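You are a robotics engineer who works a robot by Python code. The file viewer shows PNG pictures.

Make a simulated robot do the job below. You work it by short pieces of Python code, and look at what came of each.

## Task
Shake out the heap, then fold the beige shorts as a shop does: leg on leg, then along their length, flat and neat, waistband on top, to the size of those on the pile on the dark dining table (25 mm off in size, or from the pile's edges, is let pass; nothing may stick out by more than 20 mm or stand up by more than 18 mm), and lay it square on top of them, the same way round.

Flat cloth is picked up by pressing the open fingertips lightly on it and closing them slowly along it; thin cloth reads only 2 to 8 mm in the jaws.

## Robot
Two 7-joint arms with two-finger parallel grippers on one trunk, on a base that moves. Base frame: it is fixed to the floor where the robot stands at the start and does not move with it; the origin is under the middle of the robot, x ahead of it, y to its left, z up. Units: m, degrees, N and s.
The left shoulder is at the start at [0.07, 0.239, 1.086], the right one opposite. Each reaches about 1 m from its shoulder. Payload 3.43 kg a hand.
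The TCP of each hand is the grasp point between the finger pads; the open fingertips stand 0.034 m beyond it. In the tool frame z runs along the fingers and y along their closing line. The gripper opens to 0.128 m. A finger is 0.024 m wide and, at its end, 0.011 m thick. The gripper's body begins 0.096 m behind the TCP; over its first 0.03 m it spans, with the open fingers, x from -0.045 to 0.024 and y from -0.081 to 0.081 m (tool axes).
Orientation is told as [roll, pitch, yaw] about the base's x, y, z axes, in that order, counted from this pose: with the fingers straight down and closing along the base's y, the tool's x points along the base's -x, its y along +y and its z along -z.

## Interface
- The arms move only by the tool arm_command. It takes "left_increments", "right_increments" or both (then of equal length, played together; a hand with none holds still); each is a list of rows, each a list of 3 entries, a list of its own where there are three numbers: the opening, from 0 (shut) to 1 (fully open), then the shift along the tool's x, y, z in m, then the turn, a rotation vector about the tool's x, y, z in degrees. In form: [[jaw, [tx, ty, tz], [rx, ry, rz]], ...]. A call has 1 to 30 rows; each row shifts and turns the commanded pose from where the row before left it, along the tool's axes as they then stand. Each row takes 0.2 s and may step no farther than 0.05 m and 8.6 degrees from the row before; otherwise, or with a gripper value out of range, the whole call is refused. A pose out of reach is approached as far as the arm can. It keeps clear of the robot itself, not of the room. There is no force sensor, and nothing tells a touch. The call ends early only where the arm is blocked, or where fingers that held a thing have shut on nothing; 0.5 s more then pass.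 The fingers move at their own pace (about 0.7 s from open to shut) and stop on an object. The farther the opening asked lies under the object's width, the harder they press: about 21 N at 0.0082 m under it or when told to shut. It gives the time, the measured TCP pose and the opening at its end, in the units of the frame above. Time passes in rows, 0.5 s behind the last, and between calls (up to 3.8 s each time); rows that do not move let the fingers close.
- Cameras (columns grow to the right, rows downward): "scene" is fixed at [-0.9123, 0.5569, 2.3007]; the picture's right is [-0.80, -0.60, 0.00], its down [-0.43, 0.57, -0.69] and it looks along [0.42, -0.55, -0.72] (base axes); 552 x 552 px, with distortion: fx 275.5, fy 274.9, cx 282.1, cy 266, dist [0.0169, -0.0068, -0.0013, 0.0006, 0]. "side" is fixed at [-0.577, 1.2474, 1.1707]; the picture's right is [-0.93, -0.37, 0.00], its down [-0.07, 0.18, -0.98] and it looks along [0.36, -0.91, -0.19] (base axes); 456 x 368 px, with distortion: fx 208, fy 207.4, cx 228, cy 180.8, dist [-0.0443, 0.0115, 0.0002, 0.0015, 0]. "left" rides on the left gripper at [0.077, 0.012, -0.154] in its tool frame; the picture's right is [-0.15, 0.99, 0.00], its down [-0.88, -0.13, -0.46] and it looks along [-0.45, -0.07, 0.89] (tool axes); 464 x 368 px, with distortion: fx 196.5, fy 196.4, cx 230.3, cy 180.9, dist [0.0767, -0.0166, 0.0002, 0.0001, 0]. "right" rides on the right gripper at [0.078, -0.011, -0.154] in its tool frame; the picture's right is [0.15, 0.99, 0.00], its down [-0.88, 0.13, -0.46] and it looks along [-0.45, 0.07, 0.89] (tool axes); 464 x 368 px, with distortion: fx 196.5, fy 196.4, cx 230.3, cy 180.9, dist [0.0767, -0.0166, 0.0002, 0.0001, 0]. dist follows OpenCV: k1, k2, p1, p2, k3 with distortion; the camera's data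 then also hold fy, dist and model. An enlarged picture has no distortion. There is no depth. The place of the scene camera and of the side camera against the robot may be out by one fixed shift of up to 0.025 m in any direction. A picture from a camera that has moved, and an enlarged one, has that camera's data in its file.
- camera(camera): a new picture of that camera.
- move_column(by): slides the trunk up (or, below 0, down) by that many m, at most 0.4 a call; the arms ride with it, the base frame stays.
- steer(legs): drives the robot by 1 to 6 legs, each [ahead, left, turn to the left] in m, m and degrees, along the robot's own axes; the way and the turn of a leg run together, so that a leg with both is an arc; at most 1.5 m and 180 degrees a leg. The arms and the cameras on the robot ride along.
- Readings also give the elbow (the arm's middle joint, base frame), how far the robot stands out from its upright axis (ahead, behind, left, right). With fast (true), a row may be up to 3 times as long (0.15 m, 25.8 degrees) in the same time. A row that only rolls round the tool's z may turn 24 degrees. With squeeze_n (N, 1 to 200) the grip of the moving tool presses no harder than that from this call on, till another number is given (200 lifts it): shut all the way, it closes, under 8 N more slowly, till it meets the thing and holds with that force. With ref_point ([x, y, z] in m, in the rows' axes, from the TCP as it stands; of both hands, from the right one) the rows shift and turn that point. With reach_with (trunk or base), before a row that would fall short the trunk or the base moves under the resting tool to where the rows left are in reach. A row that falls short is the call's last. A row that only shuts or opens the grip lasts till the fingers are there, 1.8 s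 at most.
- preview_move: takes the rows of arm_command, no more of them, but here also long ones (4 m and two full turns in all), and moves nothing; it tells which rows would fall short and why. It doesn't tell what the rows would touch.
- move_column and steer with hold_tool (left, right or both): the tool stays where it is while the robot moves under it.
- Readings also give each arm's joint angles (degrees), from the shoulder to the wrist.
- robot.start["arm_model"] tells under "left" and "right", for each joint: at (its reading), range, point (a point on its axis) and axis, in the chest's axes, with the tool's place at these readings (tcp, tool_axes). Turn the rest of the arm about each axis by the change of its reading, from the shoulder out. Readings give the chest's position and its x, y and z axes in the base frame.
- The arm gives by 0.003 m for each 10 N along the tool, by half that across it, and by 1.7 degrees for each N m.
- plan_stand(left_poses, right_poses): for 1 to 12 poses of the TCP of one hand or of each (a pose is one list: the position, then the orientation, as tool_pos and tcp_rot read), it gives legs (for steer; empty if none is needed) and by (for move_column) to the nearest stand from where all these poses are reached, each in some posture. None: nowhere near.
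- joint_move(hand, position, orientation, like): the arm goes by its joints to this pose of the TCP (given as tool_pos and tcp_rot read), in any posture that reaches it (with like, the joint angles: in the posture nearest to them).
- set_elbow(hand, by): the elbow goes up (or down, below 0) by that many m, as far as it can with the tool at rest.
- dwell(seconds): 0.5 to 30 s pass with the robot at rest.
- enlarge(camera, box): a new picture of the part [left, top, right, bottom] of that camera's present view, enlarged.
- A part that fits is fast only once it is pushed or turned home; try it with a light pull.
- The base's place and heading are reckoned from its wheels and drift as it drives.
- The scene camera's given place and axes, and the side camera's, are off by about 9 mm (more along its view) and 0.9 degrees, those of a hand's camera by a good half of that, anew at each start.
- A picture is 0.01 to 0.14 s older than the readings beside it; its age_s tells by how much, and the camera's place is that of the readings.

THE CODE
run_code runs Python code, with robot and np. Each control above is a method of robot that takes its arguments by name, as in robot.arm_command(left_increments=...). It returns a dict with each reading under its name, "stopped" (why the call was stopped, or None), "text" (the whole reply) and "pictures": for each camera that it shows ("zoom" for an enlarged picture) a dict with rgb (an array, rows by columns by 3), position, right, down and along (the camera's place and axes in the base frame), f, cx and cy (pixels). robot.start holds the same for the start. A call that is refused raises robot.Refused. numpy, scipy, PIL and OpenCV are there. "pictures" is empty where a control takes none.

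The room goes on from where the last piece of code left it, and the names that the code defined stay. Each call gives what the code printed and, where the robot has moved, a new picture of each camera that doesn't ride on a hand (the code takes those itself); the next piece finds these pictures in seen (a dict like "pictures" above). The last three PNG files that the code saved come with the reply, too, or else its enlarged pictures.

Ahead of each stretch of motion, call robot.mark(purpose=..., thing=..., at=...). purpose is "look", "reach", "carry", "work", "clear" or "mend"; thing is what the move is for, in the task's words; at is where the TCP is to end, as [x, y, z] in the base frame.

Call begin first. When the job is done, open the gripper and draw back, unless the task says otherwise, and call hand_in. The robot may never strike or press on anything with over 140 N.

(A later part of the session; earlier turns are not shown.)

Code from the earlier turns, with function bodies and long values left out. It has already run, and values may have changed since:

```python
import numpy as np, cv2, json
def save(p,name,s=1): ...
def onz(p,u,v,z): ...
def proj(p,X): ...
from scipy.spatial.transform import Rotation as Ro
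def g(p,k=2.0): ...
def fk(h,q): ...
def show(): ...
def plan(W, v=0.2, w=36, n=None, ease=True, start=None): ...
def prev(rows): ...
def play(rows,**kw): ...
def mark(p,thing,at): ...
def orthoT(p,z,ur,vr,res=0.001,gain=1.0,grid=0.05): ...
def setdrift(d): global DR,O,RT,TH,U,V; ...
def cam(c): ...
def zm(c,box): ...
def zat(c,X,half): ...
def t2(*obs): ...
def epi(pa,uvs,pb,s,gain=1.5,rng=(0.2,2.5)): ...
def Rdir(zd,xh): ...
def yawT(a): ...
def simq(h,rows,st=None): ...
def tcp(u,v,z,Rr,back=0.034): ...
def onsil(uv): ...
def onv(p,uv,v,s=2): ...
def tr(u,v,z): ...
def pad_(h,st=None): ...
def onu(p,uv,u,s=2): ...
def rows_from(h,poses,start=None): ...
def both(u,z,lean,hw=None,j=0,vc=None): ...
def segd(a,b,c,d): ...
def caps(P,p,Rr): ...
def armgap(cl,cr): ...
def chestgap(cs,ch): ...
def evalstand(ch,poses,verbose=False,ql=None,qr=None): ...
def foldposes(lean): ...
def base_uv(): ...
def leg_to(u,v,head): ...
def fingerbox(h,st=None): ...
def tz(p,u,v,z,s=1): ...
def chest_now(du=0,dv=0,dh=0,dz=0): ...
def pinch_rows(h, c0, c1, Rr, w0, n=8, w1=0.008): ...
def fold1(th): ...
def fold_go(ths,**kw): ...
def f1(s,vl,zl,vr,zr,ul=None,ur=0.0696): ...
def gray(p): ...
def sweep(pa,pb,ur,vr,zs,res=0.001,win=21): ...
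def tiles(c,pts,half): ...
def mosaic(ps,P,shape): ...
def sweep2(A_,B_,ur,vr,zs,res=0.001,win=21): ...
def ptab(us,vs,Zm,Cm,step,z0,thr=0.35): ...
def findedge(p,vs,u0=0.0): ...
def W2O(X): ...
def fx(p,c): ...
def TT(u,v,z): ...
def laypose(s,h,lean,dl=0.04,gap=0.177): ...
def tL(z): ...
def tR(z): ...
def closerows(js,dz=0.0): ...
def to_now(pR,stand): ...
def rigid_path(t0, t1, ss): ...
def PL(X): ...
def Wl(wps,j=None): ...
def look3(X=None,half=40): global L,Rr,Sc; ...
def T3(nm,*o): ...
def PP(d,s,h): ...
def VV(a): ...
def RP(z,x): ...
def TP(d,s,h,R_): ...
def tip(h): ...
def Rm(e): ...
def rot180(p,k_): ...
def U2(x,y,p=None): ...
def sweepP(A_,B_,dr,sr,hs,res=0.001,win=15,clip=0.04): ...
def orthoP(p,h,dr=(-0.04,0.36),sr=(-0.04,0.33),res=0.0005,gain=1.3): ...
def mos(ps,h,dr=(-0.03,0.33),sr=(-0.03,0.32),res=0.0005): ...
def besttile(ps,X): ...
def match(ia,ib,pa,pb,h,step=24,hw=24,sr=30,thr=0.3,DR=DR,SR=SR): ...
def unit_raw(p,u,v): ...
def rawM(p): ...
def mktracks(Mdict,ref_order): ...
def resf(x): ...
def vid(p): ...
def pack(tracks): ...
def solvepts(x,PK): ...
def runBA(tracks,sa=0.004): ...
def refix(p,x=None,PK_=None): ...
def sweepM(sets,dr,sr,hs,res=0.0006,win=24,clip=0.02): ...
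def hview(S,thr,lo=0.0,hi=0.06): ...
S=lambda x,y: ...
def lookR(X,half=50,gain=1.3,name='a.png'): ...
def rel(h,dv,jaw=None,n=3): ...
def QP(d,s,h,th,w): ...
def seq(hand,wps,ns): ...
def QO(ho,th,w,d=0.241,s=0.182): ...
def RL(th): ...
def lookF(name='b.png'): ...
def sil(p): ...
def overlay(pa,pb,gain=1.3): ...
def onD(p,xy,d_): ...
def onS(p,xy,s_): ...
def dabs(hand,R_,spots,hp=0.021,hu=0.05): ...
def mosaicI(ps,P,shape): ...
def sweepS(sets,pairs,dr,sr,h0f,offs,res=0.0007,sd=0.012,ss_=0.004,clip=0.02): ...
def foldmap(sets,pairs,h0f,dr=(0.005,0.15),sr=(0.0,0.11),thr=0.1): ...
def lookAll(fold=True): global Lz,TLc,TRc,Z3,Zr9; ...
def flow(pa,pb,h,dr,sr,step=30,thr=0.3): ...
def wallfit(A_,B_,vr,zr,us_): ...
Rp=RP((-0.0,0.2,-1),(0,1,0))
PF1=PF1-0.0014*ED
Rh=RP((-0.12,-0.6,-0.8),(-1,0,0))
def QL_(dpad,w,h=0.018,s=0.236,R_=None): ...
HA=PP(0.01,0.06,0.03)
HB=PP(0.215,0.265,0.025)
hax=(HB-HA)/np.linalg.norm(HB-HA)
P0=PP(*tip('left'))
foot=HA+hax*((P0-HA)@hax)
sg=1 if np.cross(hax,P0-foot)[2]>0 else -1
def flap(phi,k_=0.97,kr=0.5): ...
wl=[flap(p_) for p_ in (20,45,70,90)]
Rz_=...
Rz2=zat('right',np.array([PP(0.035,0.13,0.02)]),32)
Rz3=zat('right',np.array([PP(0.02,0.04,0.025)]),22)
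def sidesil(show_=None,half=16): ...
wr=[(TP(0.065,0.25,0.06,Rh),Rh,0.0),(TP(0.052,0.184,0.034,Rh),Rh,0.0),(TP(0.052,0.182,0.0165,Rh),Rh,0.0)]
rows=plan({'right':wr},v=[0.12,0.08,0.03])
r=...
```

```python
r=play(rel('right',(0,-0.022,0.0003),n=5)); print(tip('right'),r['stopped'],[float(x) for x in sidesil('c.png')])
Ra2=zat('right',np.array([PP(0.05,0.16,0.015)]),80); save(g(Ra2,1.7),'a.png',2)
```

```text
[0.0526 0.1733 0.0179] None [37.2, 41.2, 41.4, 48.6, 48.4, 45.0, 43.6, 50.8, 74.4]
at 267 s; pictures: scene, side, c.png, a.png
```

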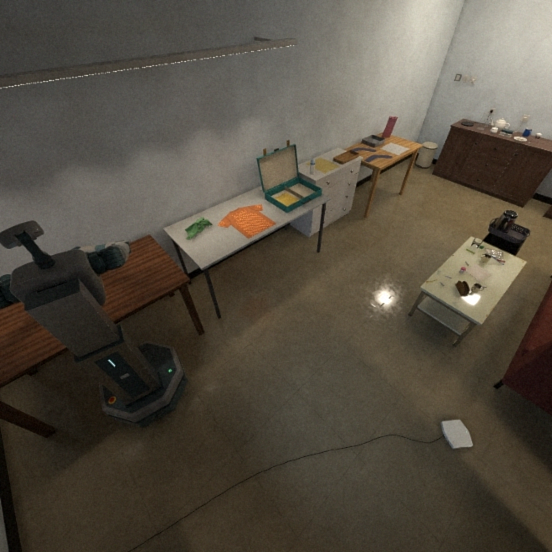

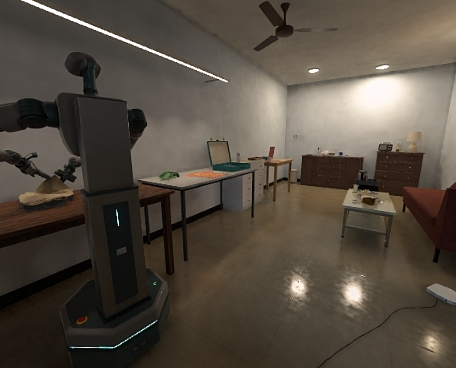

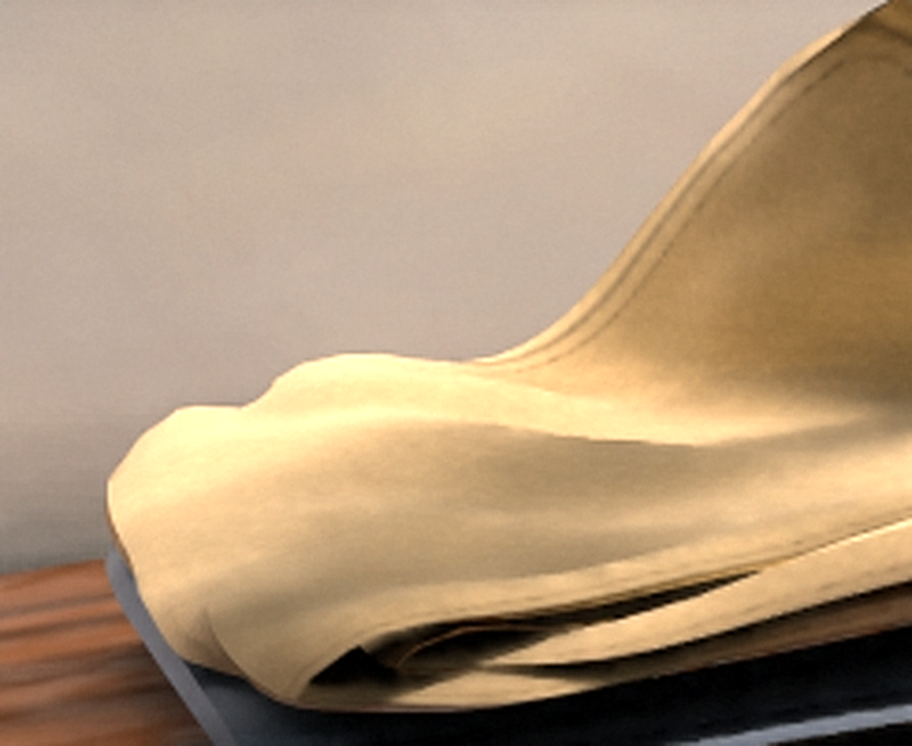

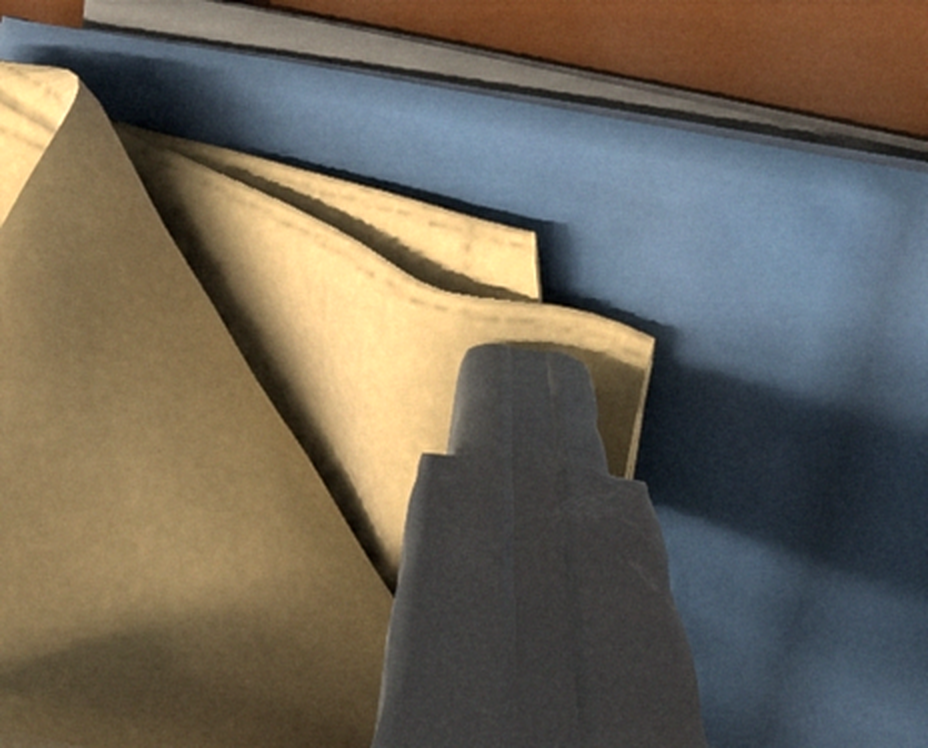

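```python
t0=tip('right')
wr=[(TP(t0[0],t0[1]+0.016,t0[2],Rh),Rh,0.0),(TP(t0[0],t0[1]+0.018,t0[2]+0.02,Rh),Rh,0.0),(TP(0.08,0.29,0.075,Rh),Rh,0.0),(TP(0.11,0.38,0.085,Rh),Rh,0.0)]
rows=plan({'right':wr},v=[0.025,0.05,0.15,0.18]); r=prev(rows)
if 'every row is in reach' in r['text']:
    mark('clear','beige shorts',wr[-1][0]); r=play(rows)
    def flap2(phi,dd,ds_,dh):
        p,R_,j=flap(phi); return (p+VV((dd,ds_,dh)),R_,j)
    wl=[flap2(65,-0.001,0.001,0),flap2(35,-0.004,0.003,0.002),flap2(12,-0.006,0.006,0.002),flap2(0,-0.006,0.007,0.006)]
    rows=plan({'left':wl},v=0.09,w=35); r=prev(rows)
    if 'every row is in reach' in r['text']:
        mark('work','beige shorts',wl[-1][0])
        r=play(rows); show(); print(tip('left'),[float(x) for x in sidesil('c.png')])
        Lz=zm('left',[100,20,400,270]); save(rot180(Lz,1.6),'a.png',2)
        Rz_=zat('right',np.array([PP(0.08,0.2,0.02)]),95); save(g(Rz_,1.5),'b.png',2)
```

```text
13 rows; every row is in reach
12 rows; every row is in reach
left uvz [0.5666 0.5875 0.8419] xyz [1.124, 0.3184, 0.8419] [-0.1, 11.3, 71.0] w 0.0043 q [75.0, 25.8, -98.1, 75.8, -93.4, 63.2, -35.3]
right uvz [0.4536 0.437  0.8936] xyz [0.9828, 0.1939, 0.8936] [-37.0, 5.4, 157.2] w 0.0 q [59.0, 36.5, -76.0, 97.9, -96.9, 54.7, 49.8]
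t 273.9 base [0.4513, 0.4851, -23.7] chest [0.4559, 0.4846, 1.2894] stopped None
[0.0206 0.2443 0.0256] [33.2, 39.4, 39.4, 45.6, 46.6, 44.8, 42.6, 40.8, 36.6]
at 274 s; pictures: scene, side, c.png, a.png, b.png
```

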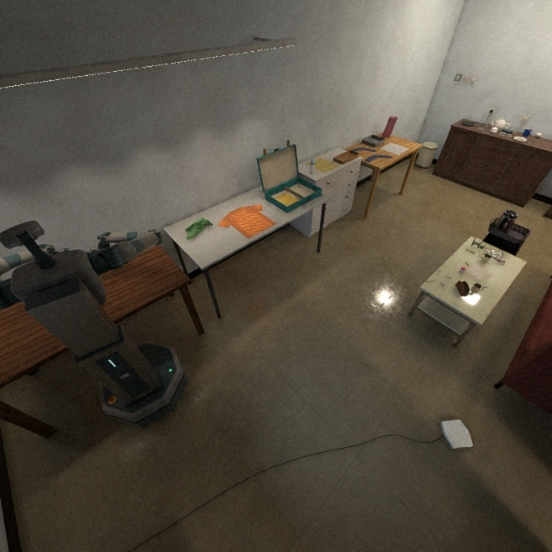

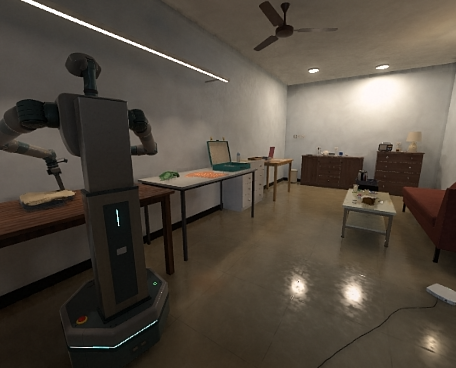

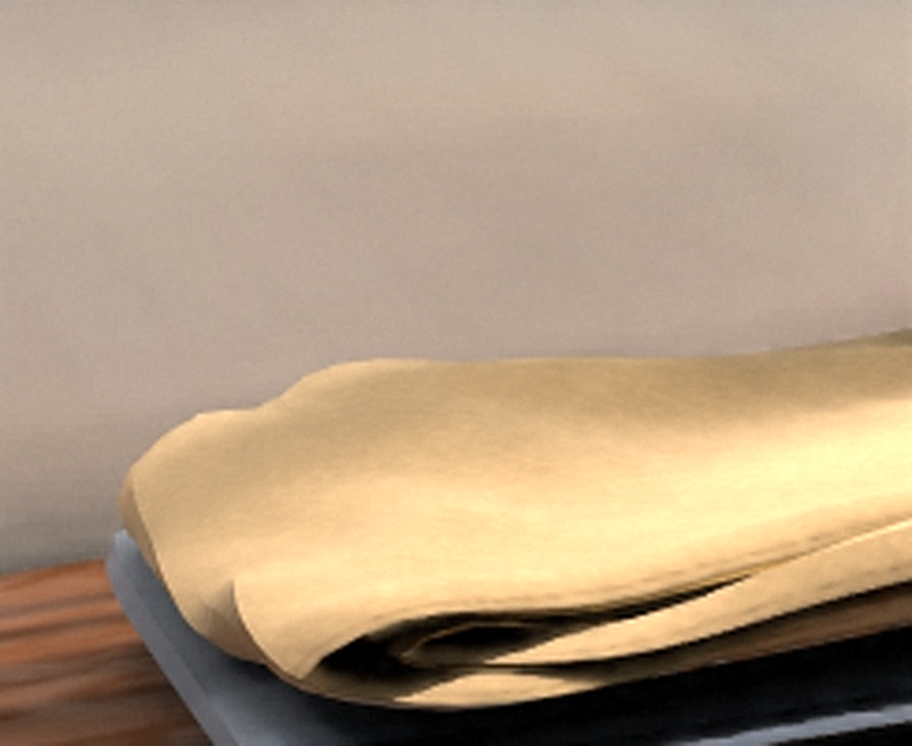

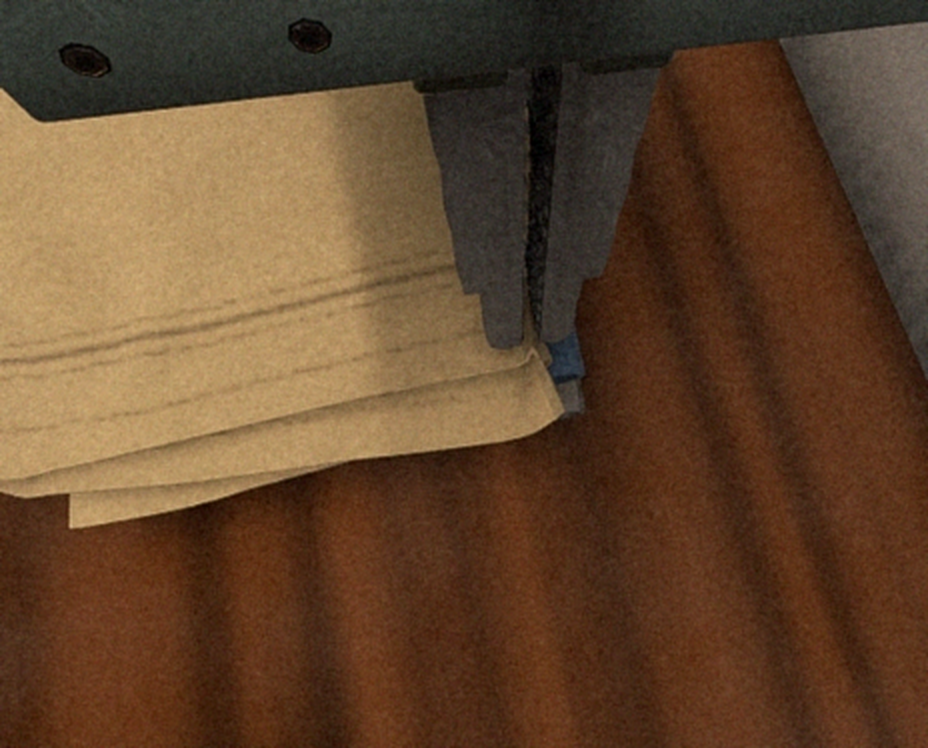

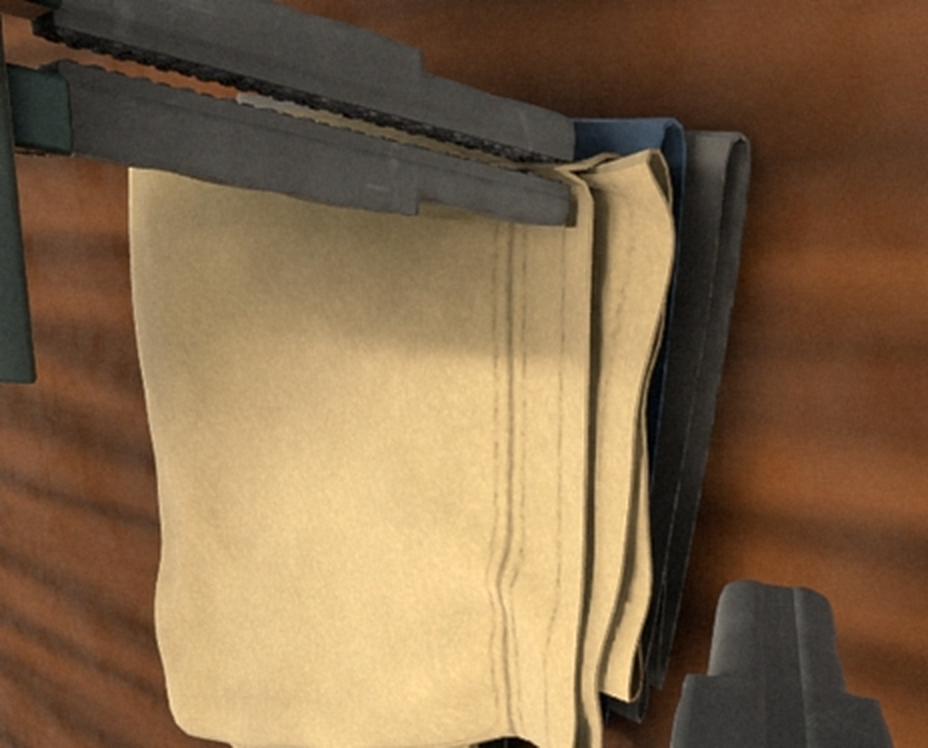

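```python
t0=tip('left'); dp=t0[0]+0.002
wps=[QL_(dp,0.016,t0[2]-0.002,t0[1]),QL_(dp,0.05,t0[2]-0.002,t0[1]),QL_(dp,0.05,0.05,t0[1]),(TP(0.045,0.15,0.085,Rp),Rp,0.0)]
rows=seq('left',wps,[1,3,2,5]); r=prev(rows)
if 'every row is in reach' in r['text']:
    mark('clear','beige shorts',wps[-1][0])
    r=play(rows); show(); print(tip('left'),[float(x) for x in sidesil('c.png')])
    Lz=zm('left',[100,0,400,270]); save(rot180(Lz,1.6),'a.png',2)
    Rz_=zat('right',np.array([PP(0.1,0.2,0.02)]),100); save(g(Rz_,1.5),'b.png',2)
```

```text
11 rows; every row is in reach
left uvz [0.5536 0.684  0.901 ] xyz [1.1308, 0.4155, 0.901] [-0.1, 11.2, 71.3] w 0.0 q [79.9, 39.6, -98.1, 89.5, -91.4, 66.0, -35.6]
right uvz [0.4538 0.4371 0.8934] xyz [0.983, 0.194, 0.8934] [-37.0, 5.3, 157.2] w 0.0 q [58.9, 36.4, -76.0, 97.7, -96.8, 54.7, 49.7]
t 276.6 base [0.4513, 0.4851, -23.7] chest [0.4559, 0.485, 1.2899] stopped None
[0.0454 0.1501 0.0846] [33.2, 39.2, 39.2, 45.4, 46.0, 43.6, 41.8, 39.4, 34.4]
at 277 s; pictures: scene, side, c.png, a.png, b.png
```

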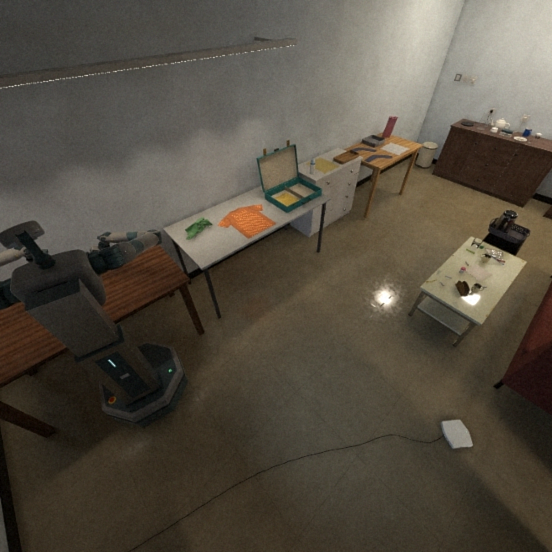

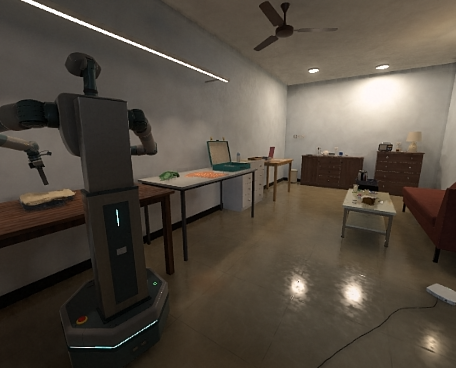

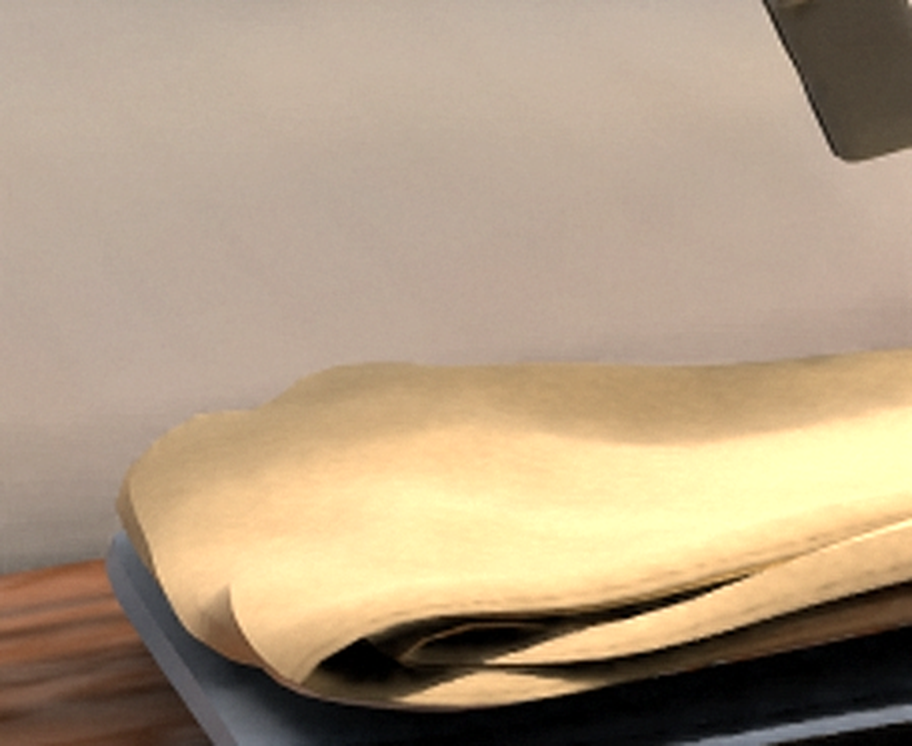

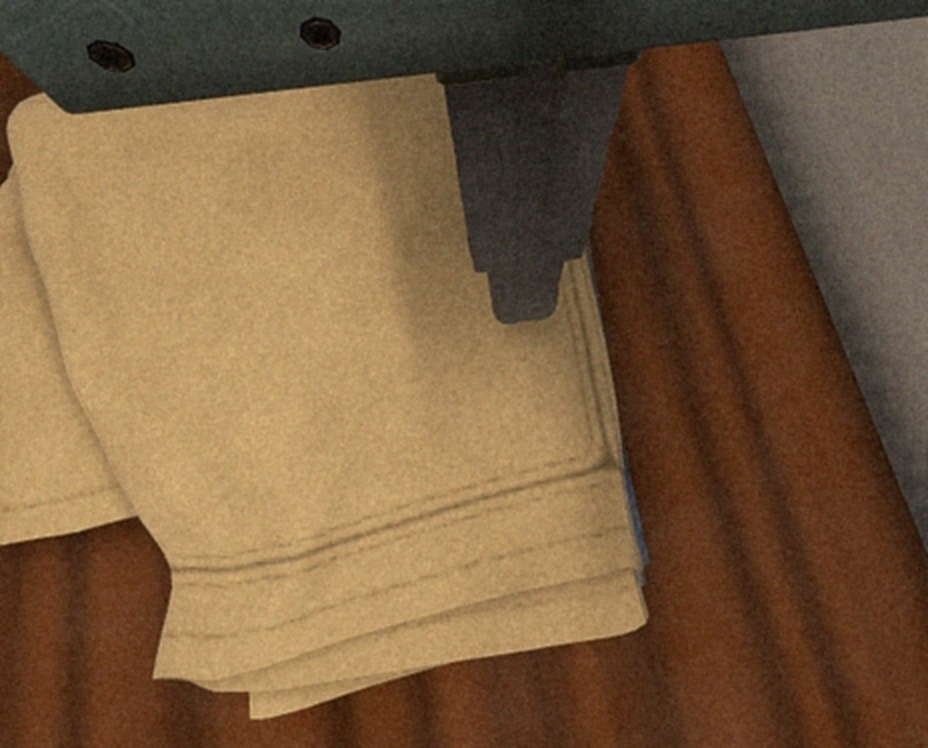

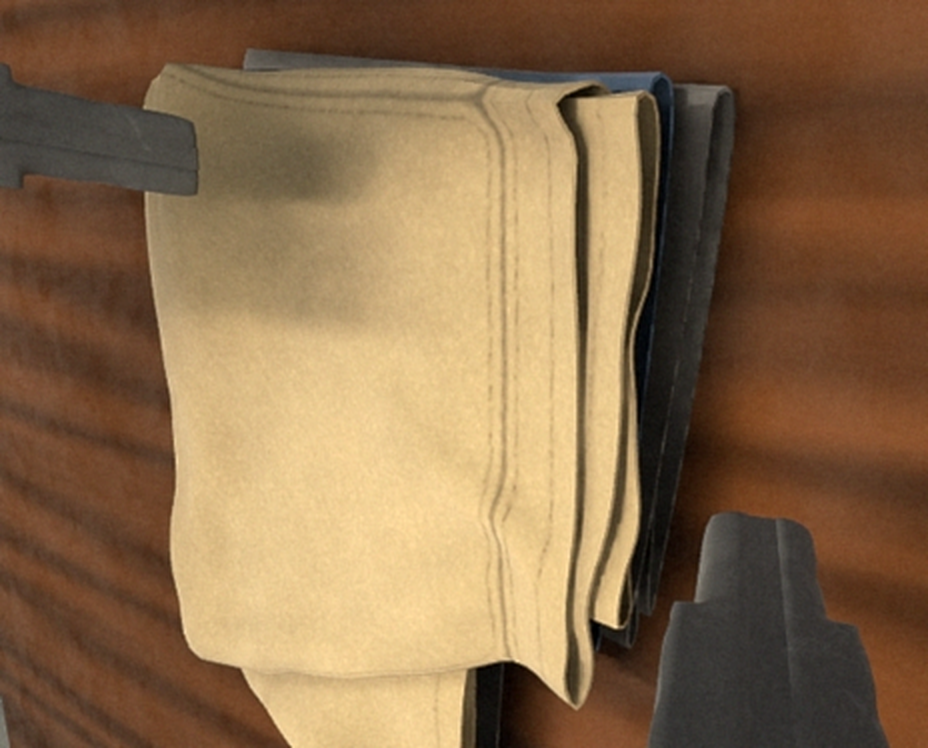

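```python
pts=[np.array([PP(d_,s_,0.03)]) for d_ in (0.02,0.09,0.16,0.23,0.28) for s_ in (0.04,0.11,0.18,0.26)]
TLe=tiles('left',pts,42); TRe=tiles('right',pts,30)
def h0f(A,B):
    amp=np.interp(A,[0,0.05,0.11,0.17,0.3],[0.010,0.016,0.012,0.008,0.007])
    return 0.027+amp*np.exp(-((B-0.04)/0.04)**2)
offs=np.arange(-0.014,0.0181,0.001)
ds,ss,H0,S_=sweepS([TLe,TRe],[(0,1)],(-0.005,0.3),(0.0,0.3),h0f,offs,res=0.0007,sd=0.005,ss_=0.005)
S1=S_[:,0]; Hm=H0+offs[S1.argmax(0)]; ptab(ds,ss,Hm,S1.max(0),16,0,0.2)
im=cv2.applyColorMap(np.clip(Hm/0.06*255,0,255).astype(np.uint8),cv2.COLORMAP_JET)[...,::-1].copy(); im[S1.max(0)<0.18]=0
save(im,'a.png',1.6); save(orthoP(Lz,0.026,gain=1.5),'b.png')
Sd=zat('side',np.array([PP(0.15,0.14,0.03)]),30); save(g(Sd,1.8),'c.png',2)
```

```text
6   17   28   39   50   62   73   84   95  106  118  129  140  151  162  174  185  196  207  218  230  241  252  263  274  286  297
    1   32    .    .    .    .    .    .    .    .    .    .    .    .    .    .    .    .    .    .    .    .    .    .    .    .    .    .
   12    .    .    .    .    .    .    .    .    .    .    .    .    .    .    .    .    .    .    .    .    .    .    .    .    .    .    .
   23    .    .    .    .    .    .    .    .    .    .    .    .    .   20   22    .   19    .    .    .    .    .    .    .    .    .    .
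   34    .    .    .    .    .    .    .    .    .    .    .    .    .    .    .    .    .    .    .    .   20   19    .   38    .    .    .
   45   50    .    .    .    .    .    .    .    .    .    .    .    .    .    .    .    .    .    .   21    .   43   21   37    .    .    .
   57    .    .    .    .    .    .    .    .    .    .    .    .    .    .   28   28    .    .    .   21   19   43   21    .    .    .    .
   68   20    .   28    .    .    .   26    .    .    .    .    .    .    .    .   40    .    .    .   21   34   20    .   40    .    .    .
   79    .    .   37    .    .    .    .    .    .    .    .    .   33    .   38   13    .    .   28   21    .    .   20    .    .    .    .
   90    .    .    .    .    .    .    .    .   18    .   30    .   43    .    .    .   25   14    .   21    .   19   20   32    .   45    .
  101    .    .    .    .    .    .   28   19    .   33   31   24   25    .   28    .    .    .    .    .    .   42   20   32    .    .    .
  113    .    .    .    .   45    .    .   19   24    .   24    .    .   31    .    .    .    .    .    .    .   20   20    .    .    .    .
  124    .    .    .    .    .    .   20   27   43    .    .    .   24    .    .    .    .    .    .   22    .   20   20   16    .    .    .
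  135   47    .   33   34    .   29    .    .    .    .    .   44   25   25    .    .    .    .   29    .    .    .   21   24    .    .    .
  146    .    .   33    .   29   28   24    .    .   37   24   25   25   25    .    .    .    .    .    .    .   40    .    .    .    .    .
  157    .    .   32   32    .    .    .   41   24   25   24   24   24    .    .    .   44   25   30    .    .    .   26   24    .    .    .
  169   32    .   32   32    .    .   24   24   24   25   24   24   43   24   19    .   24   24   44    .    .    .   30   26    .    .    .
  180    .   21    .   32   29   25   24   24   17   25   23    .   23   24    .   25   26    .    .    .    .    .    .    .    .    .    .
  191    .    .    .   31   26    .   24    .   18   23   23    .   23   24    .   26    .   29   29    .    .   16    .    .    .    .    .
  202    .    .   31   29   25    .   24    .   24   23   24   24   31    .    .   28   28   28   15    .    .    .    .    .    .    .    .
  213    .   23   30    .    .    .   24    .   25   24   25   25   26    .   28   28    .    .   15    .    .    .    .    .    .    .    .
  225    .    .   39   25   24   32   25    .    .   28   20   26    .   29   29   24   22    .   17    .    .    .    .    .   15    .    .
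  236    .    .   38   24   24   25    .    .    .   31   31   31   30   29   26   19   19   18   18    .    .    .    .    .   17   15    .
  247    .    .   35   27   25   43   47   46    .    .   31   24   24    .   19   19   19   18   17    .    .    .    .    .   15   15    .
  258    .   29    .   30   30   29   28   27   26   24   23   24   23   20   19   18   18   17   22    .    .    .    .    .    .    .    .
  269   24   25    .   31   20   21   25   23    .   18   32   30   27    .   20   19   18   18    .    .    .    .    .    .    .    .    .
  281   16   47    .    .    .   43    .    .    .    .   34   34   34    .   25   23   29    .    .    .    .    .    .    .    .    .    .
  292    .    .    .   32   34   32   28    .   23   26    .   26   16    .   31   31    .   31    .    .    .    .    .    .    .    .    .
at 277 s; pictures: a.png, b.png, c.png
```

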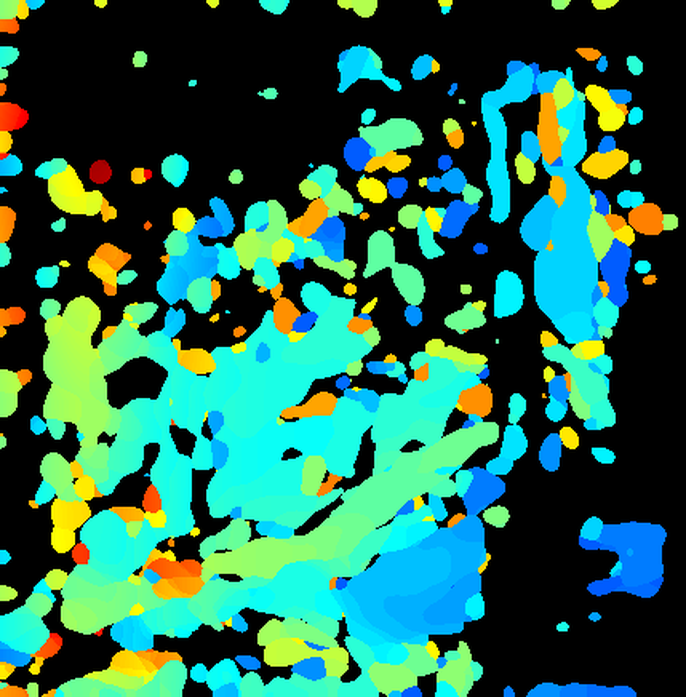

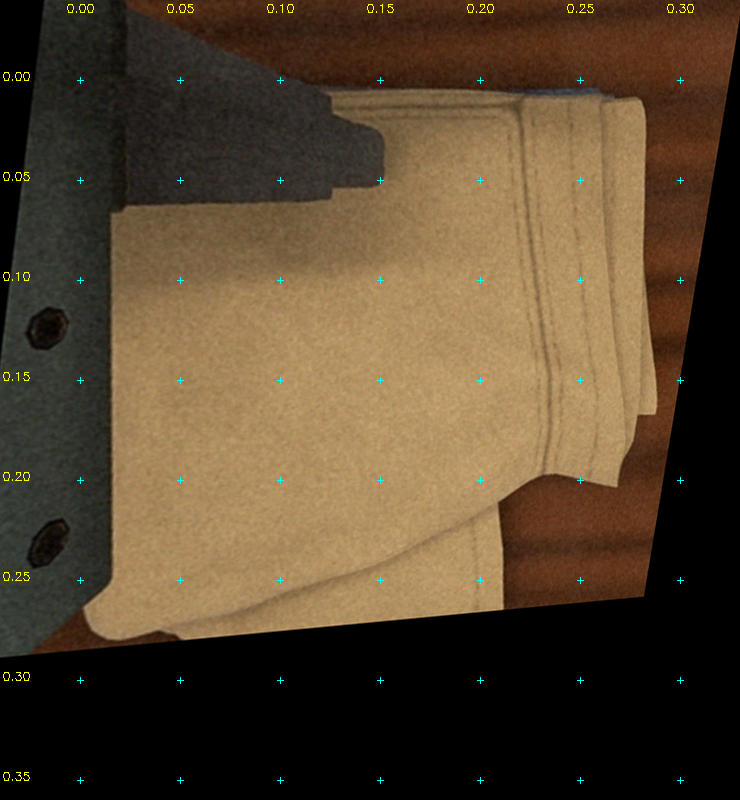

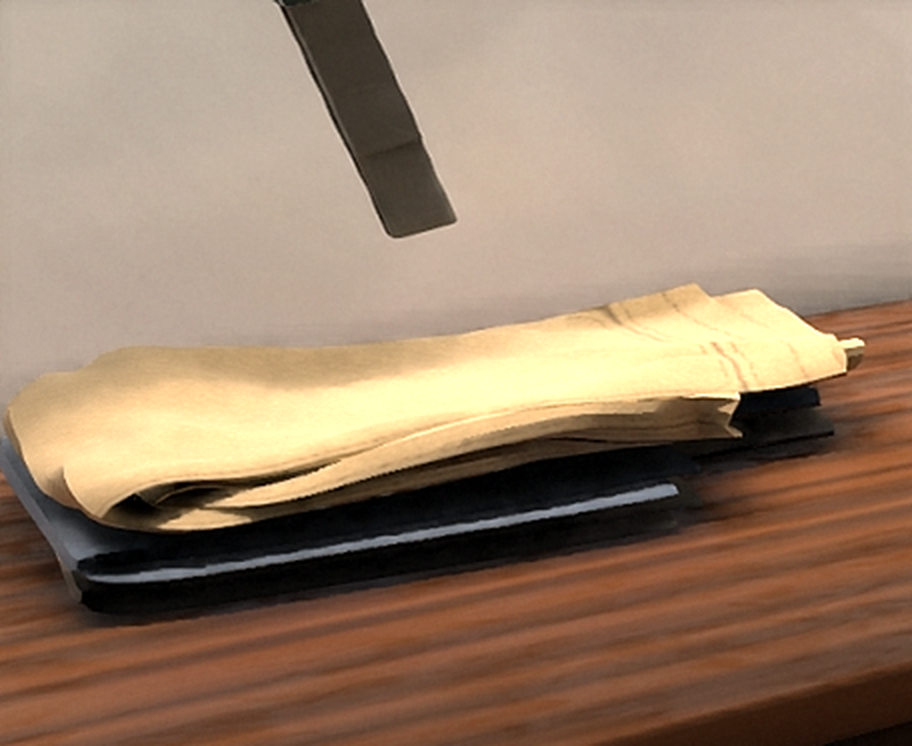

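```python
wl=[(TP(0.055,0.105,0.05,Rp),Rp,0.0),(TP(0.055,0.103,0.0228,Rp),Rp,0.0)]
rows=plan({'left':wl},v=[0.1,0.04]); r=prev(rows)
def ss_(n=None): return [float(x) for x in sidesil(n)]
if 'every row is in reach' in r['text']:
    mark('work','beige shorts',TP(0.055,0.115,0.0228,Rp))
    r=play(rows); print(tip('left'),ss_('b.png'))
    r=play(rel('left',(0,0.012,0),n=3)); print(tip('left'),ss_('c.png'))
    Rz_=zat('right',np.array([PP(0.05,0.1,0.02)]),50); save(g(Rz_,1.7),'a.png',2)
```

```text
8 rows; every row is in reach
[0.0549 0.1025 0.0235] [32.6, 39.6, 39.2, 44.6, 45.2, 42.0, 37.4, 30.2, 78.0]
[0.0549 0.1143 0.0231] [31.4, 39.0, 39.4, 44.8, 46.0, 43.2, 39.2, 33.8, 31.4]
at 280 s; pictures: scene, side, b.png, c.png, a.png
```

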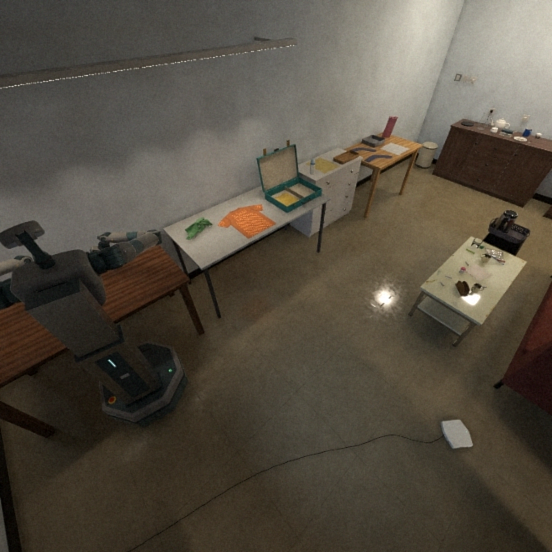

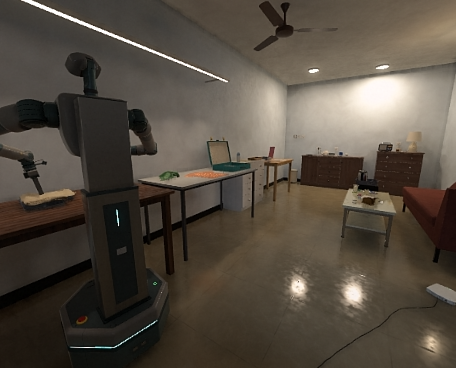

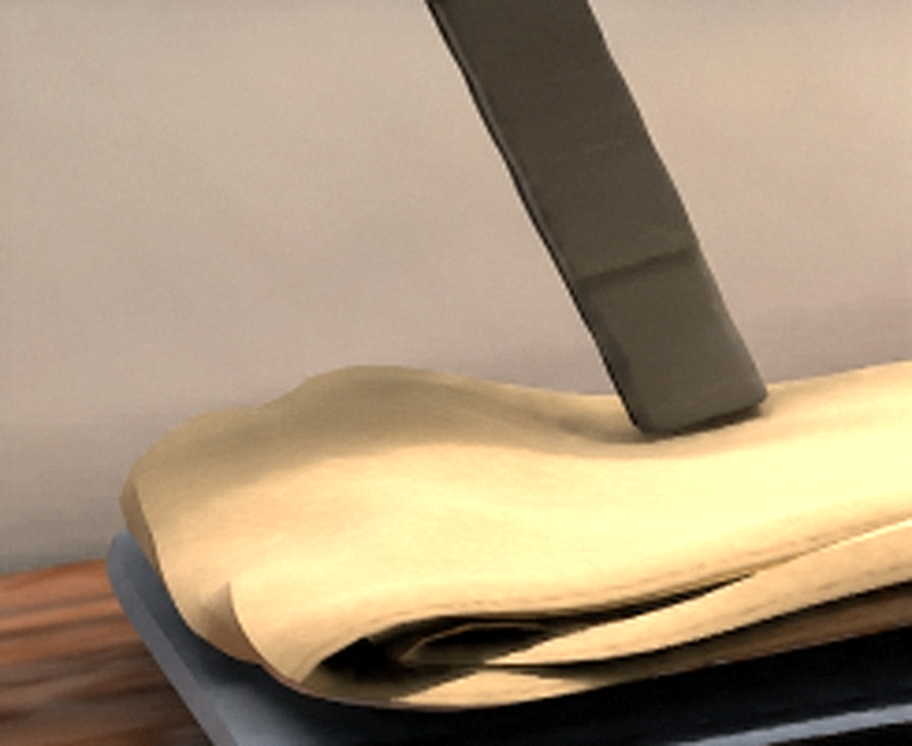

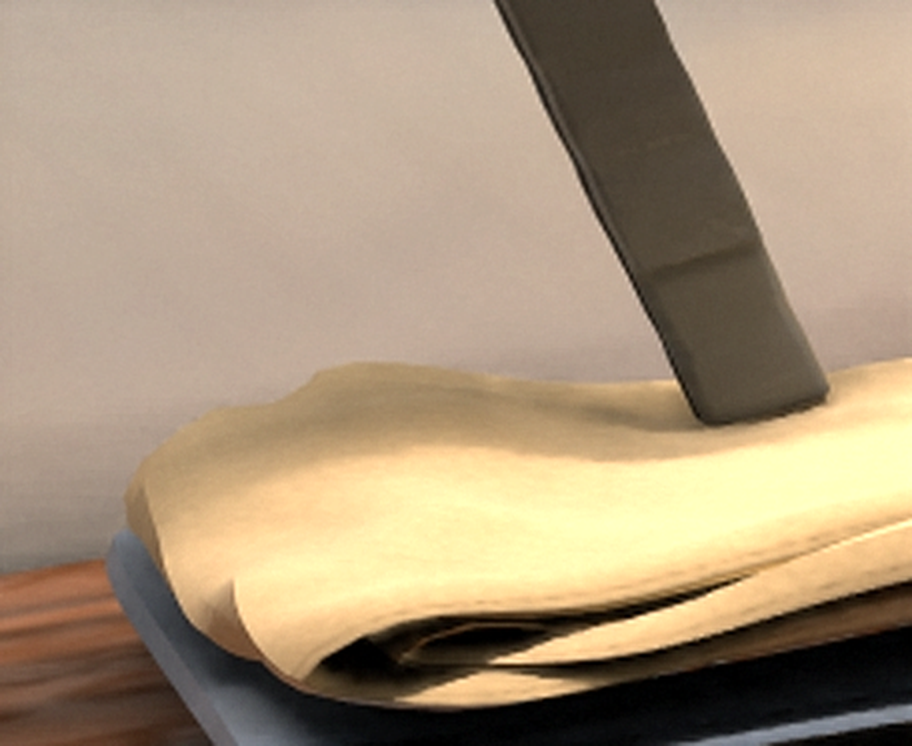

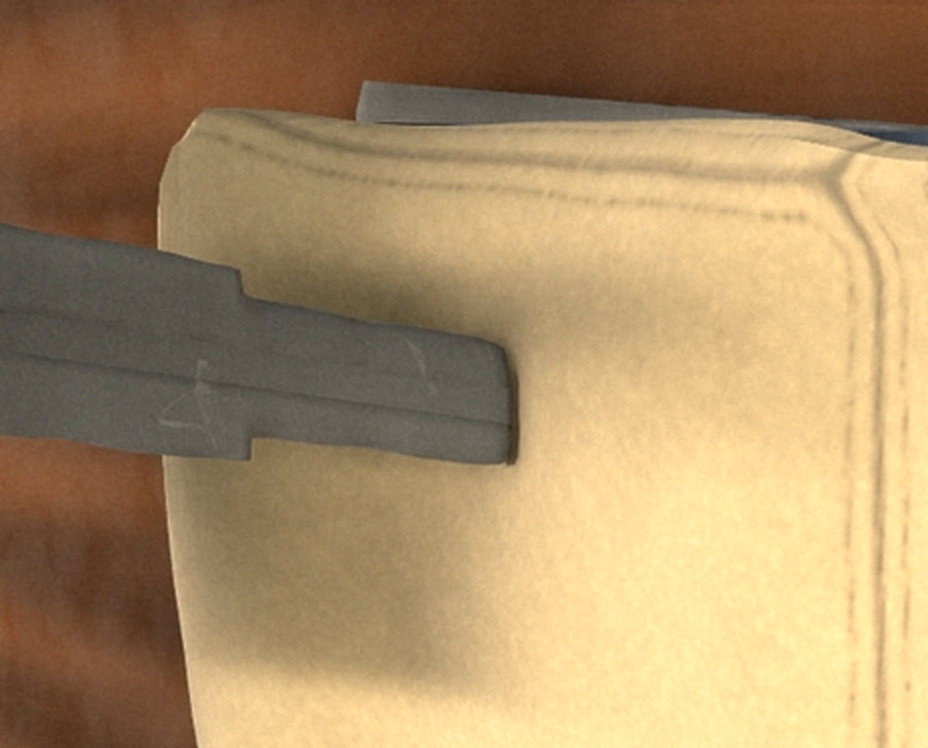

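```python
Rv2=RP((0,0.03,-1),(0,1,0)); t0=tip('left'); jw=0.034/0.128
wps=[(TP(0.055,t0[1]-0.002,0.045,Rp),Rp,0.1),(TP(0.053,0.075,0.062,Rv2),Rv2,jw),(TP(0.052,0.05,0.055,Rv2),Rv2,jw),(TP(0.052,0.045,0.0205,Rv2),Rv2,jw),(TP(0.052,0.045,0.0205,Rv2),Rv2,jw)]
rows=seq('left',wps,[2,3,2,5,1]); r=prev(rows)
if 'every row is in reach' in r['text']:
    mark('work','beige shorts',wps[-1][0])
    r=play(rows); print(tip('left'),ss_('b.png'))
    wps=[(TP(0.052,0.045,0.05,Rv2),Rv2,jw),(TP(0.05,0.03,0.085,Rv2),Rv2,0.6)]
    r=play(seq('left',wps,[7,3])); print(tip('left'),ss_('c.png'))
    Lz=zat('left',np.array([PP(0.05,0.05,0.035)]),90); save(rot180(Lz,1.7),'a.png',2)
```

```text
13 rows; every row is in reach
[0.0516 0.0463 0.0224] [29.2, 34.4, 30.8, 23.6, 59.0, 23.8, 30.4, 29.6, 29.4]
[0.0502 0.0295 0.082 ] [33.0, 39.0, 37.2, 39.0, 40.8, 42.0, 39.8, 36.4, 33.0]
at 285 s; pictures: scene, side, b.png, c.png, a.png
```

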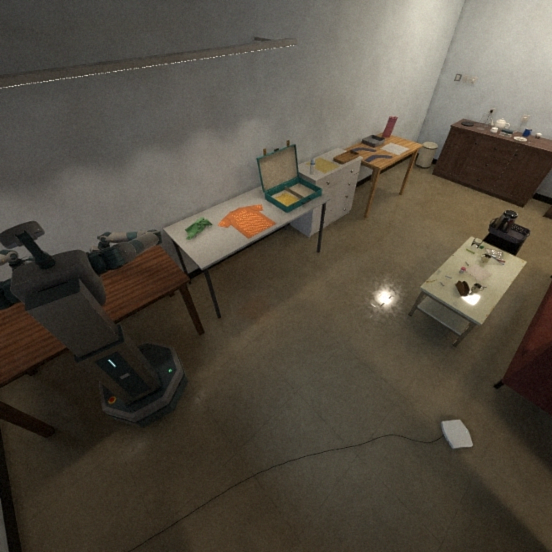

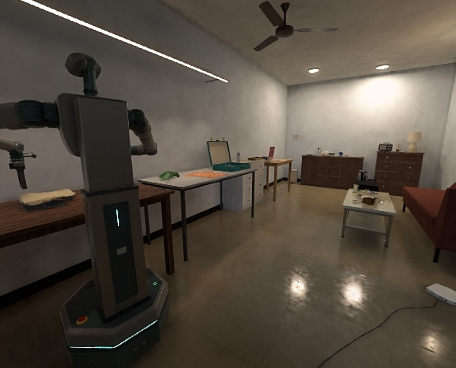

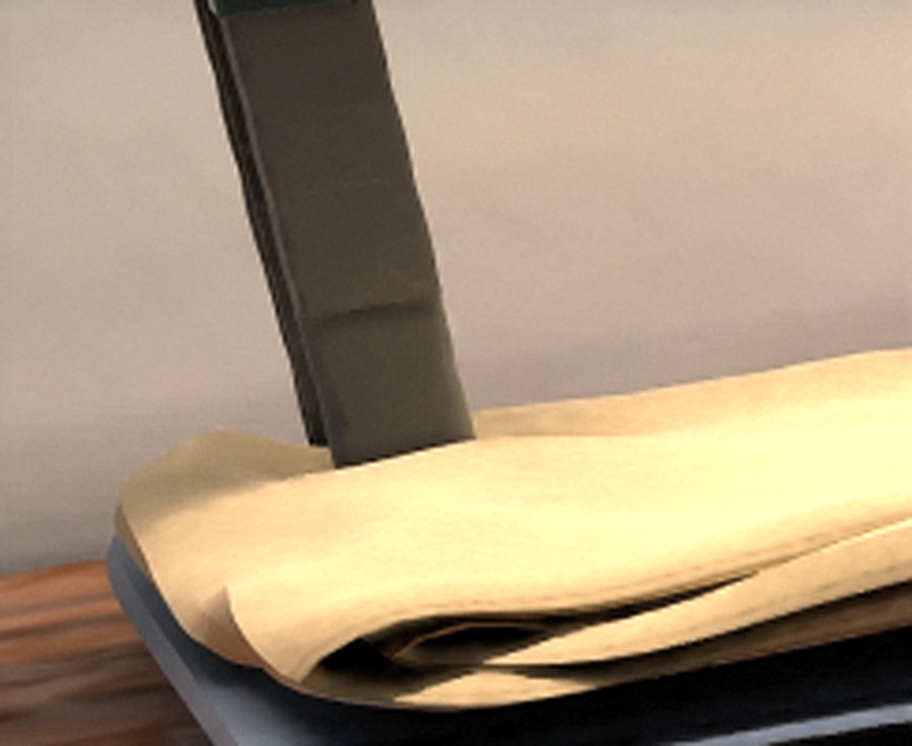

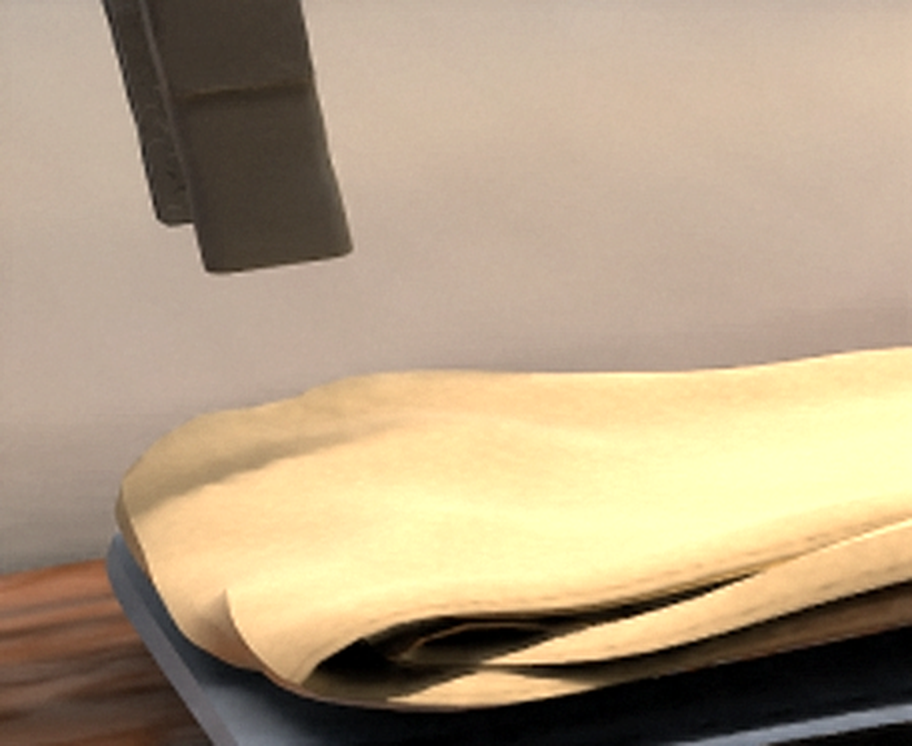

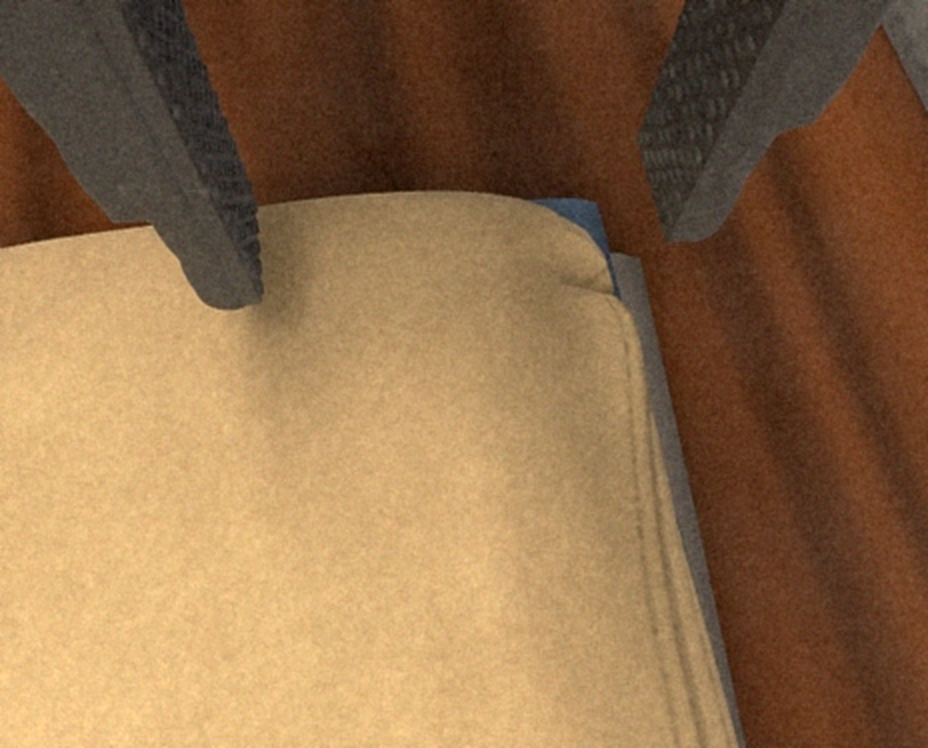

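```python
pts=[np.array([PP(d_,s_,0.035)]) for d_ in (0.02,0.08,0.14,0.20) for s_ in (0.02,0.08,0.13)]
TLf=tiles('left',pts,42)
W={'left':[(TP(0.125,0.0,0.10,Rv2),Rv2,0.9)]}
rows=plan(W,v=0.12); r=prev(rows)
if 'every row is in reach' in r['text']:
    mark('clear','beige shorts',W['left'][-1][0])
    r=play(rows); show(); print(tip('left'),ss_('c.png'))
    pts=[np.array([PP(d_,s_,0.035)]) for d_ in (0.02,0.08,0.14,0.20,0.26) for s_ in (0.02,0.08,0.13)]
    TLg=tiles('left',pts,40)
    def h0f(A,B):
        amp=np.interp(A,[0,0.05,0.11,0.17,0.3],[0.008,0.014,0.011,0.008,0.007])
        return 0.027+amp*np.exp(-((B-0.042)/0.042)**2)
    offs=np.arange(-0.014,0.0141,0.0005)
    ds,ss,H0,S_=sweepS([TLf,TLg],[(0,1)],(0.005,0.23),(0.002,0.14),h0f,offs,res=0.0007,sd=0.005,ss_=0.005)
    S1=S_[:,0]; Hm=H0+offs[S1.argmax(0)]; ptab(ds,ss,Hm,S1.max(0),12,0,0.2)
    Lz=zm('left',[40,0,440,270]); save(rot180(Lz,1.6),'a.png',2)
```

```text
5 rows; every row is in reach
left uvz [0.4923 0.8368 0.9166] xyz [1.1018, 0.5776, 0.9166] [-0.4, 1.7, 71.1] w 0.1151 q [83.7, 57.2, -102.7, 106.8, -98.3, 72.1, -34.0]
right uvz [0.4537 0.4376 0.8935] xyz [0.983, 0.1945, 0.8935] [-37.0, 5.3, 157.2] w 0.0 q [59.0, 36.4, -76.0, 97.7, -96.7, 54.8, 49.7]
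t 286.6 base [0.4513, 0.4851, -23.7] chest [0.4555, 0.4859, 1.2887] stopped None
[0.1248 0.0004 0.0996] [78.0, 78.0, 39.4, 42.0, 43.2, 42.2, 40.0, 36.2, 33.0]
         6   15   23   31   40   48   57   65   73   82   90   99  107  115  124  132
    9    .   21   20   22   28   28    .    .    .    .    .   27   28    .   29   26
   18    .   29   34   37   38   42   40   38   35   33   31   30   28   26   26   26
   26   29   35   37   38   42   43   41   39   37   34   33   31   30   29   29   28
   34   35   37   40   41   42   44   42   40   37   35   33   32   32   31   31   31
   43   36   40   41   43   44   45   43   41   39   38   35   34   34   34   34   34
   51   35   40   42   44   44   45   43   42   40   39   37   36   35   34   34   34
   60   37   38   40   40   41   42   41   41   39   39   37   34   32   31   30   30
   68   35   38   40   40   41   41   40   37   35   34   32   30   30   29   29   28
   76   35   37   40   40   40   40   39   36   34   32   30   28   28   28   27   27
   85    .    .    .   40   41   41   39   36   33   31   29   27   27   28   27   27
   93    .    .    .    .   42   41   40   37   32   30   28   27   27   28   27   28
  102    .    .    .   39   41   42   41   37   34   30   28   27   26   28   28   28
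  110    .    .    .   38   39   39   38   36   32   29   27   27   27   28   27   28
  118    .   34   36   36   37   37   36   33   31   29   27   27   27   26   27   27
  127   32   34   35   36   35   34   34   32   30   29   27   27   27   27   28   28
  135   30   32   34   35   35   34   31   30   29   28   27   27   27   27   28   28
  144   29   31   33   34   34   33   30   29   28   27   27   27   27   28   27   28
  152   28   30   33   34   34   32   30   28   28   27   27   27   28   28   28   28
  160   28   30   32   34   34   32   30   28   27   27   27   27   28   28   27   27
  169   27   29   32   34   35   32   30   28   27   27   28   27   28   28   27   27
  177   27   29   32   35   34   32   30   29   28   28   28   27   27   27   27   27
  186   28   30   32   34   33   31   29   28   28   28   28   27   27   27   27   27
  194   30   31   33   34   31   29   28   28   27   28   27   27   27   27   27   27
  202   32   32   33   33   31   29   27   28   28   28   27   27   27   28   27   28
  211   33   33   33   32   31   28   27   28   28   28   28   28   28   28   28   28
  219   33   33   33   32   30   28   27   28   28   29   29   29   29   30   30   30
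  228   33   33   33   31   29   28   27   28   28   29   30   30   31   31   31   31
at 287 s; pictures: scene, side, c.png, a.png
```

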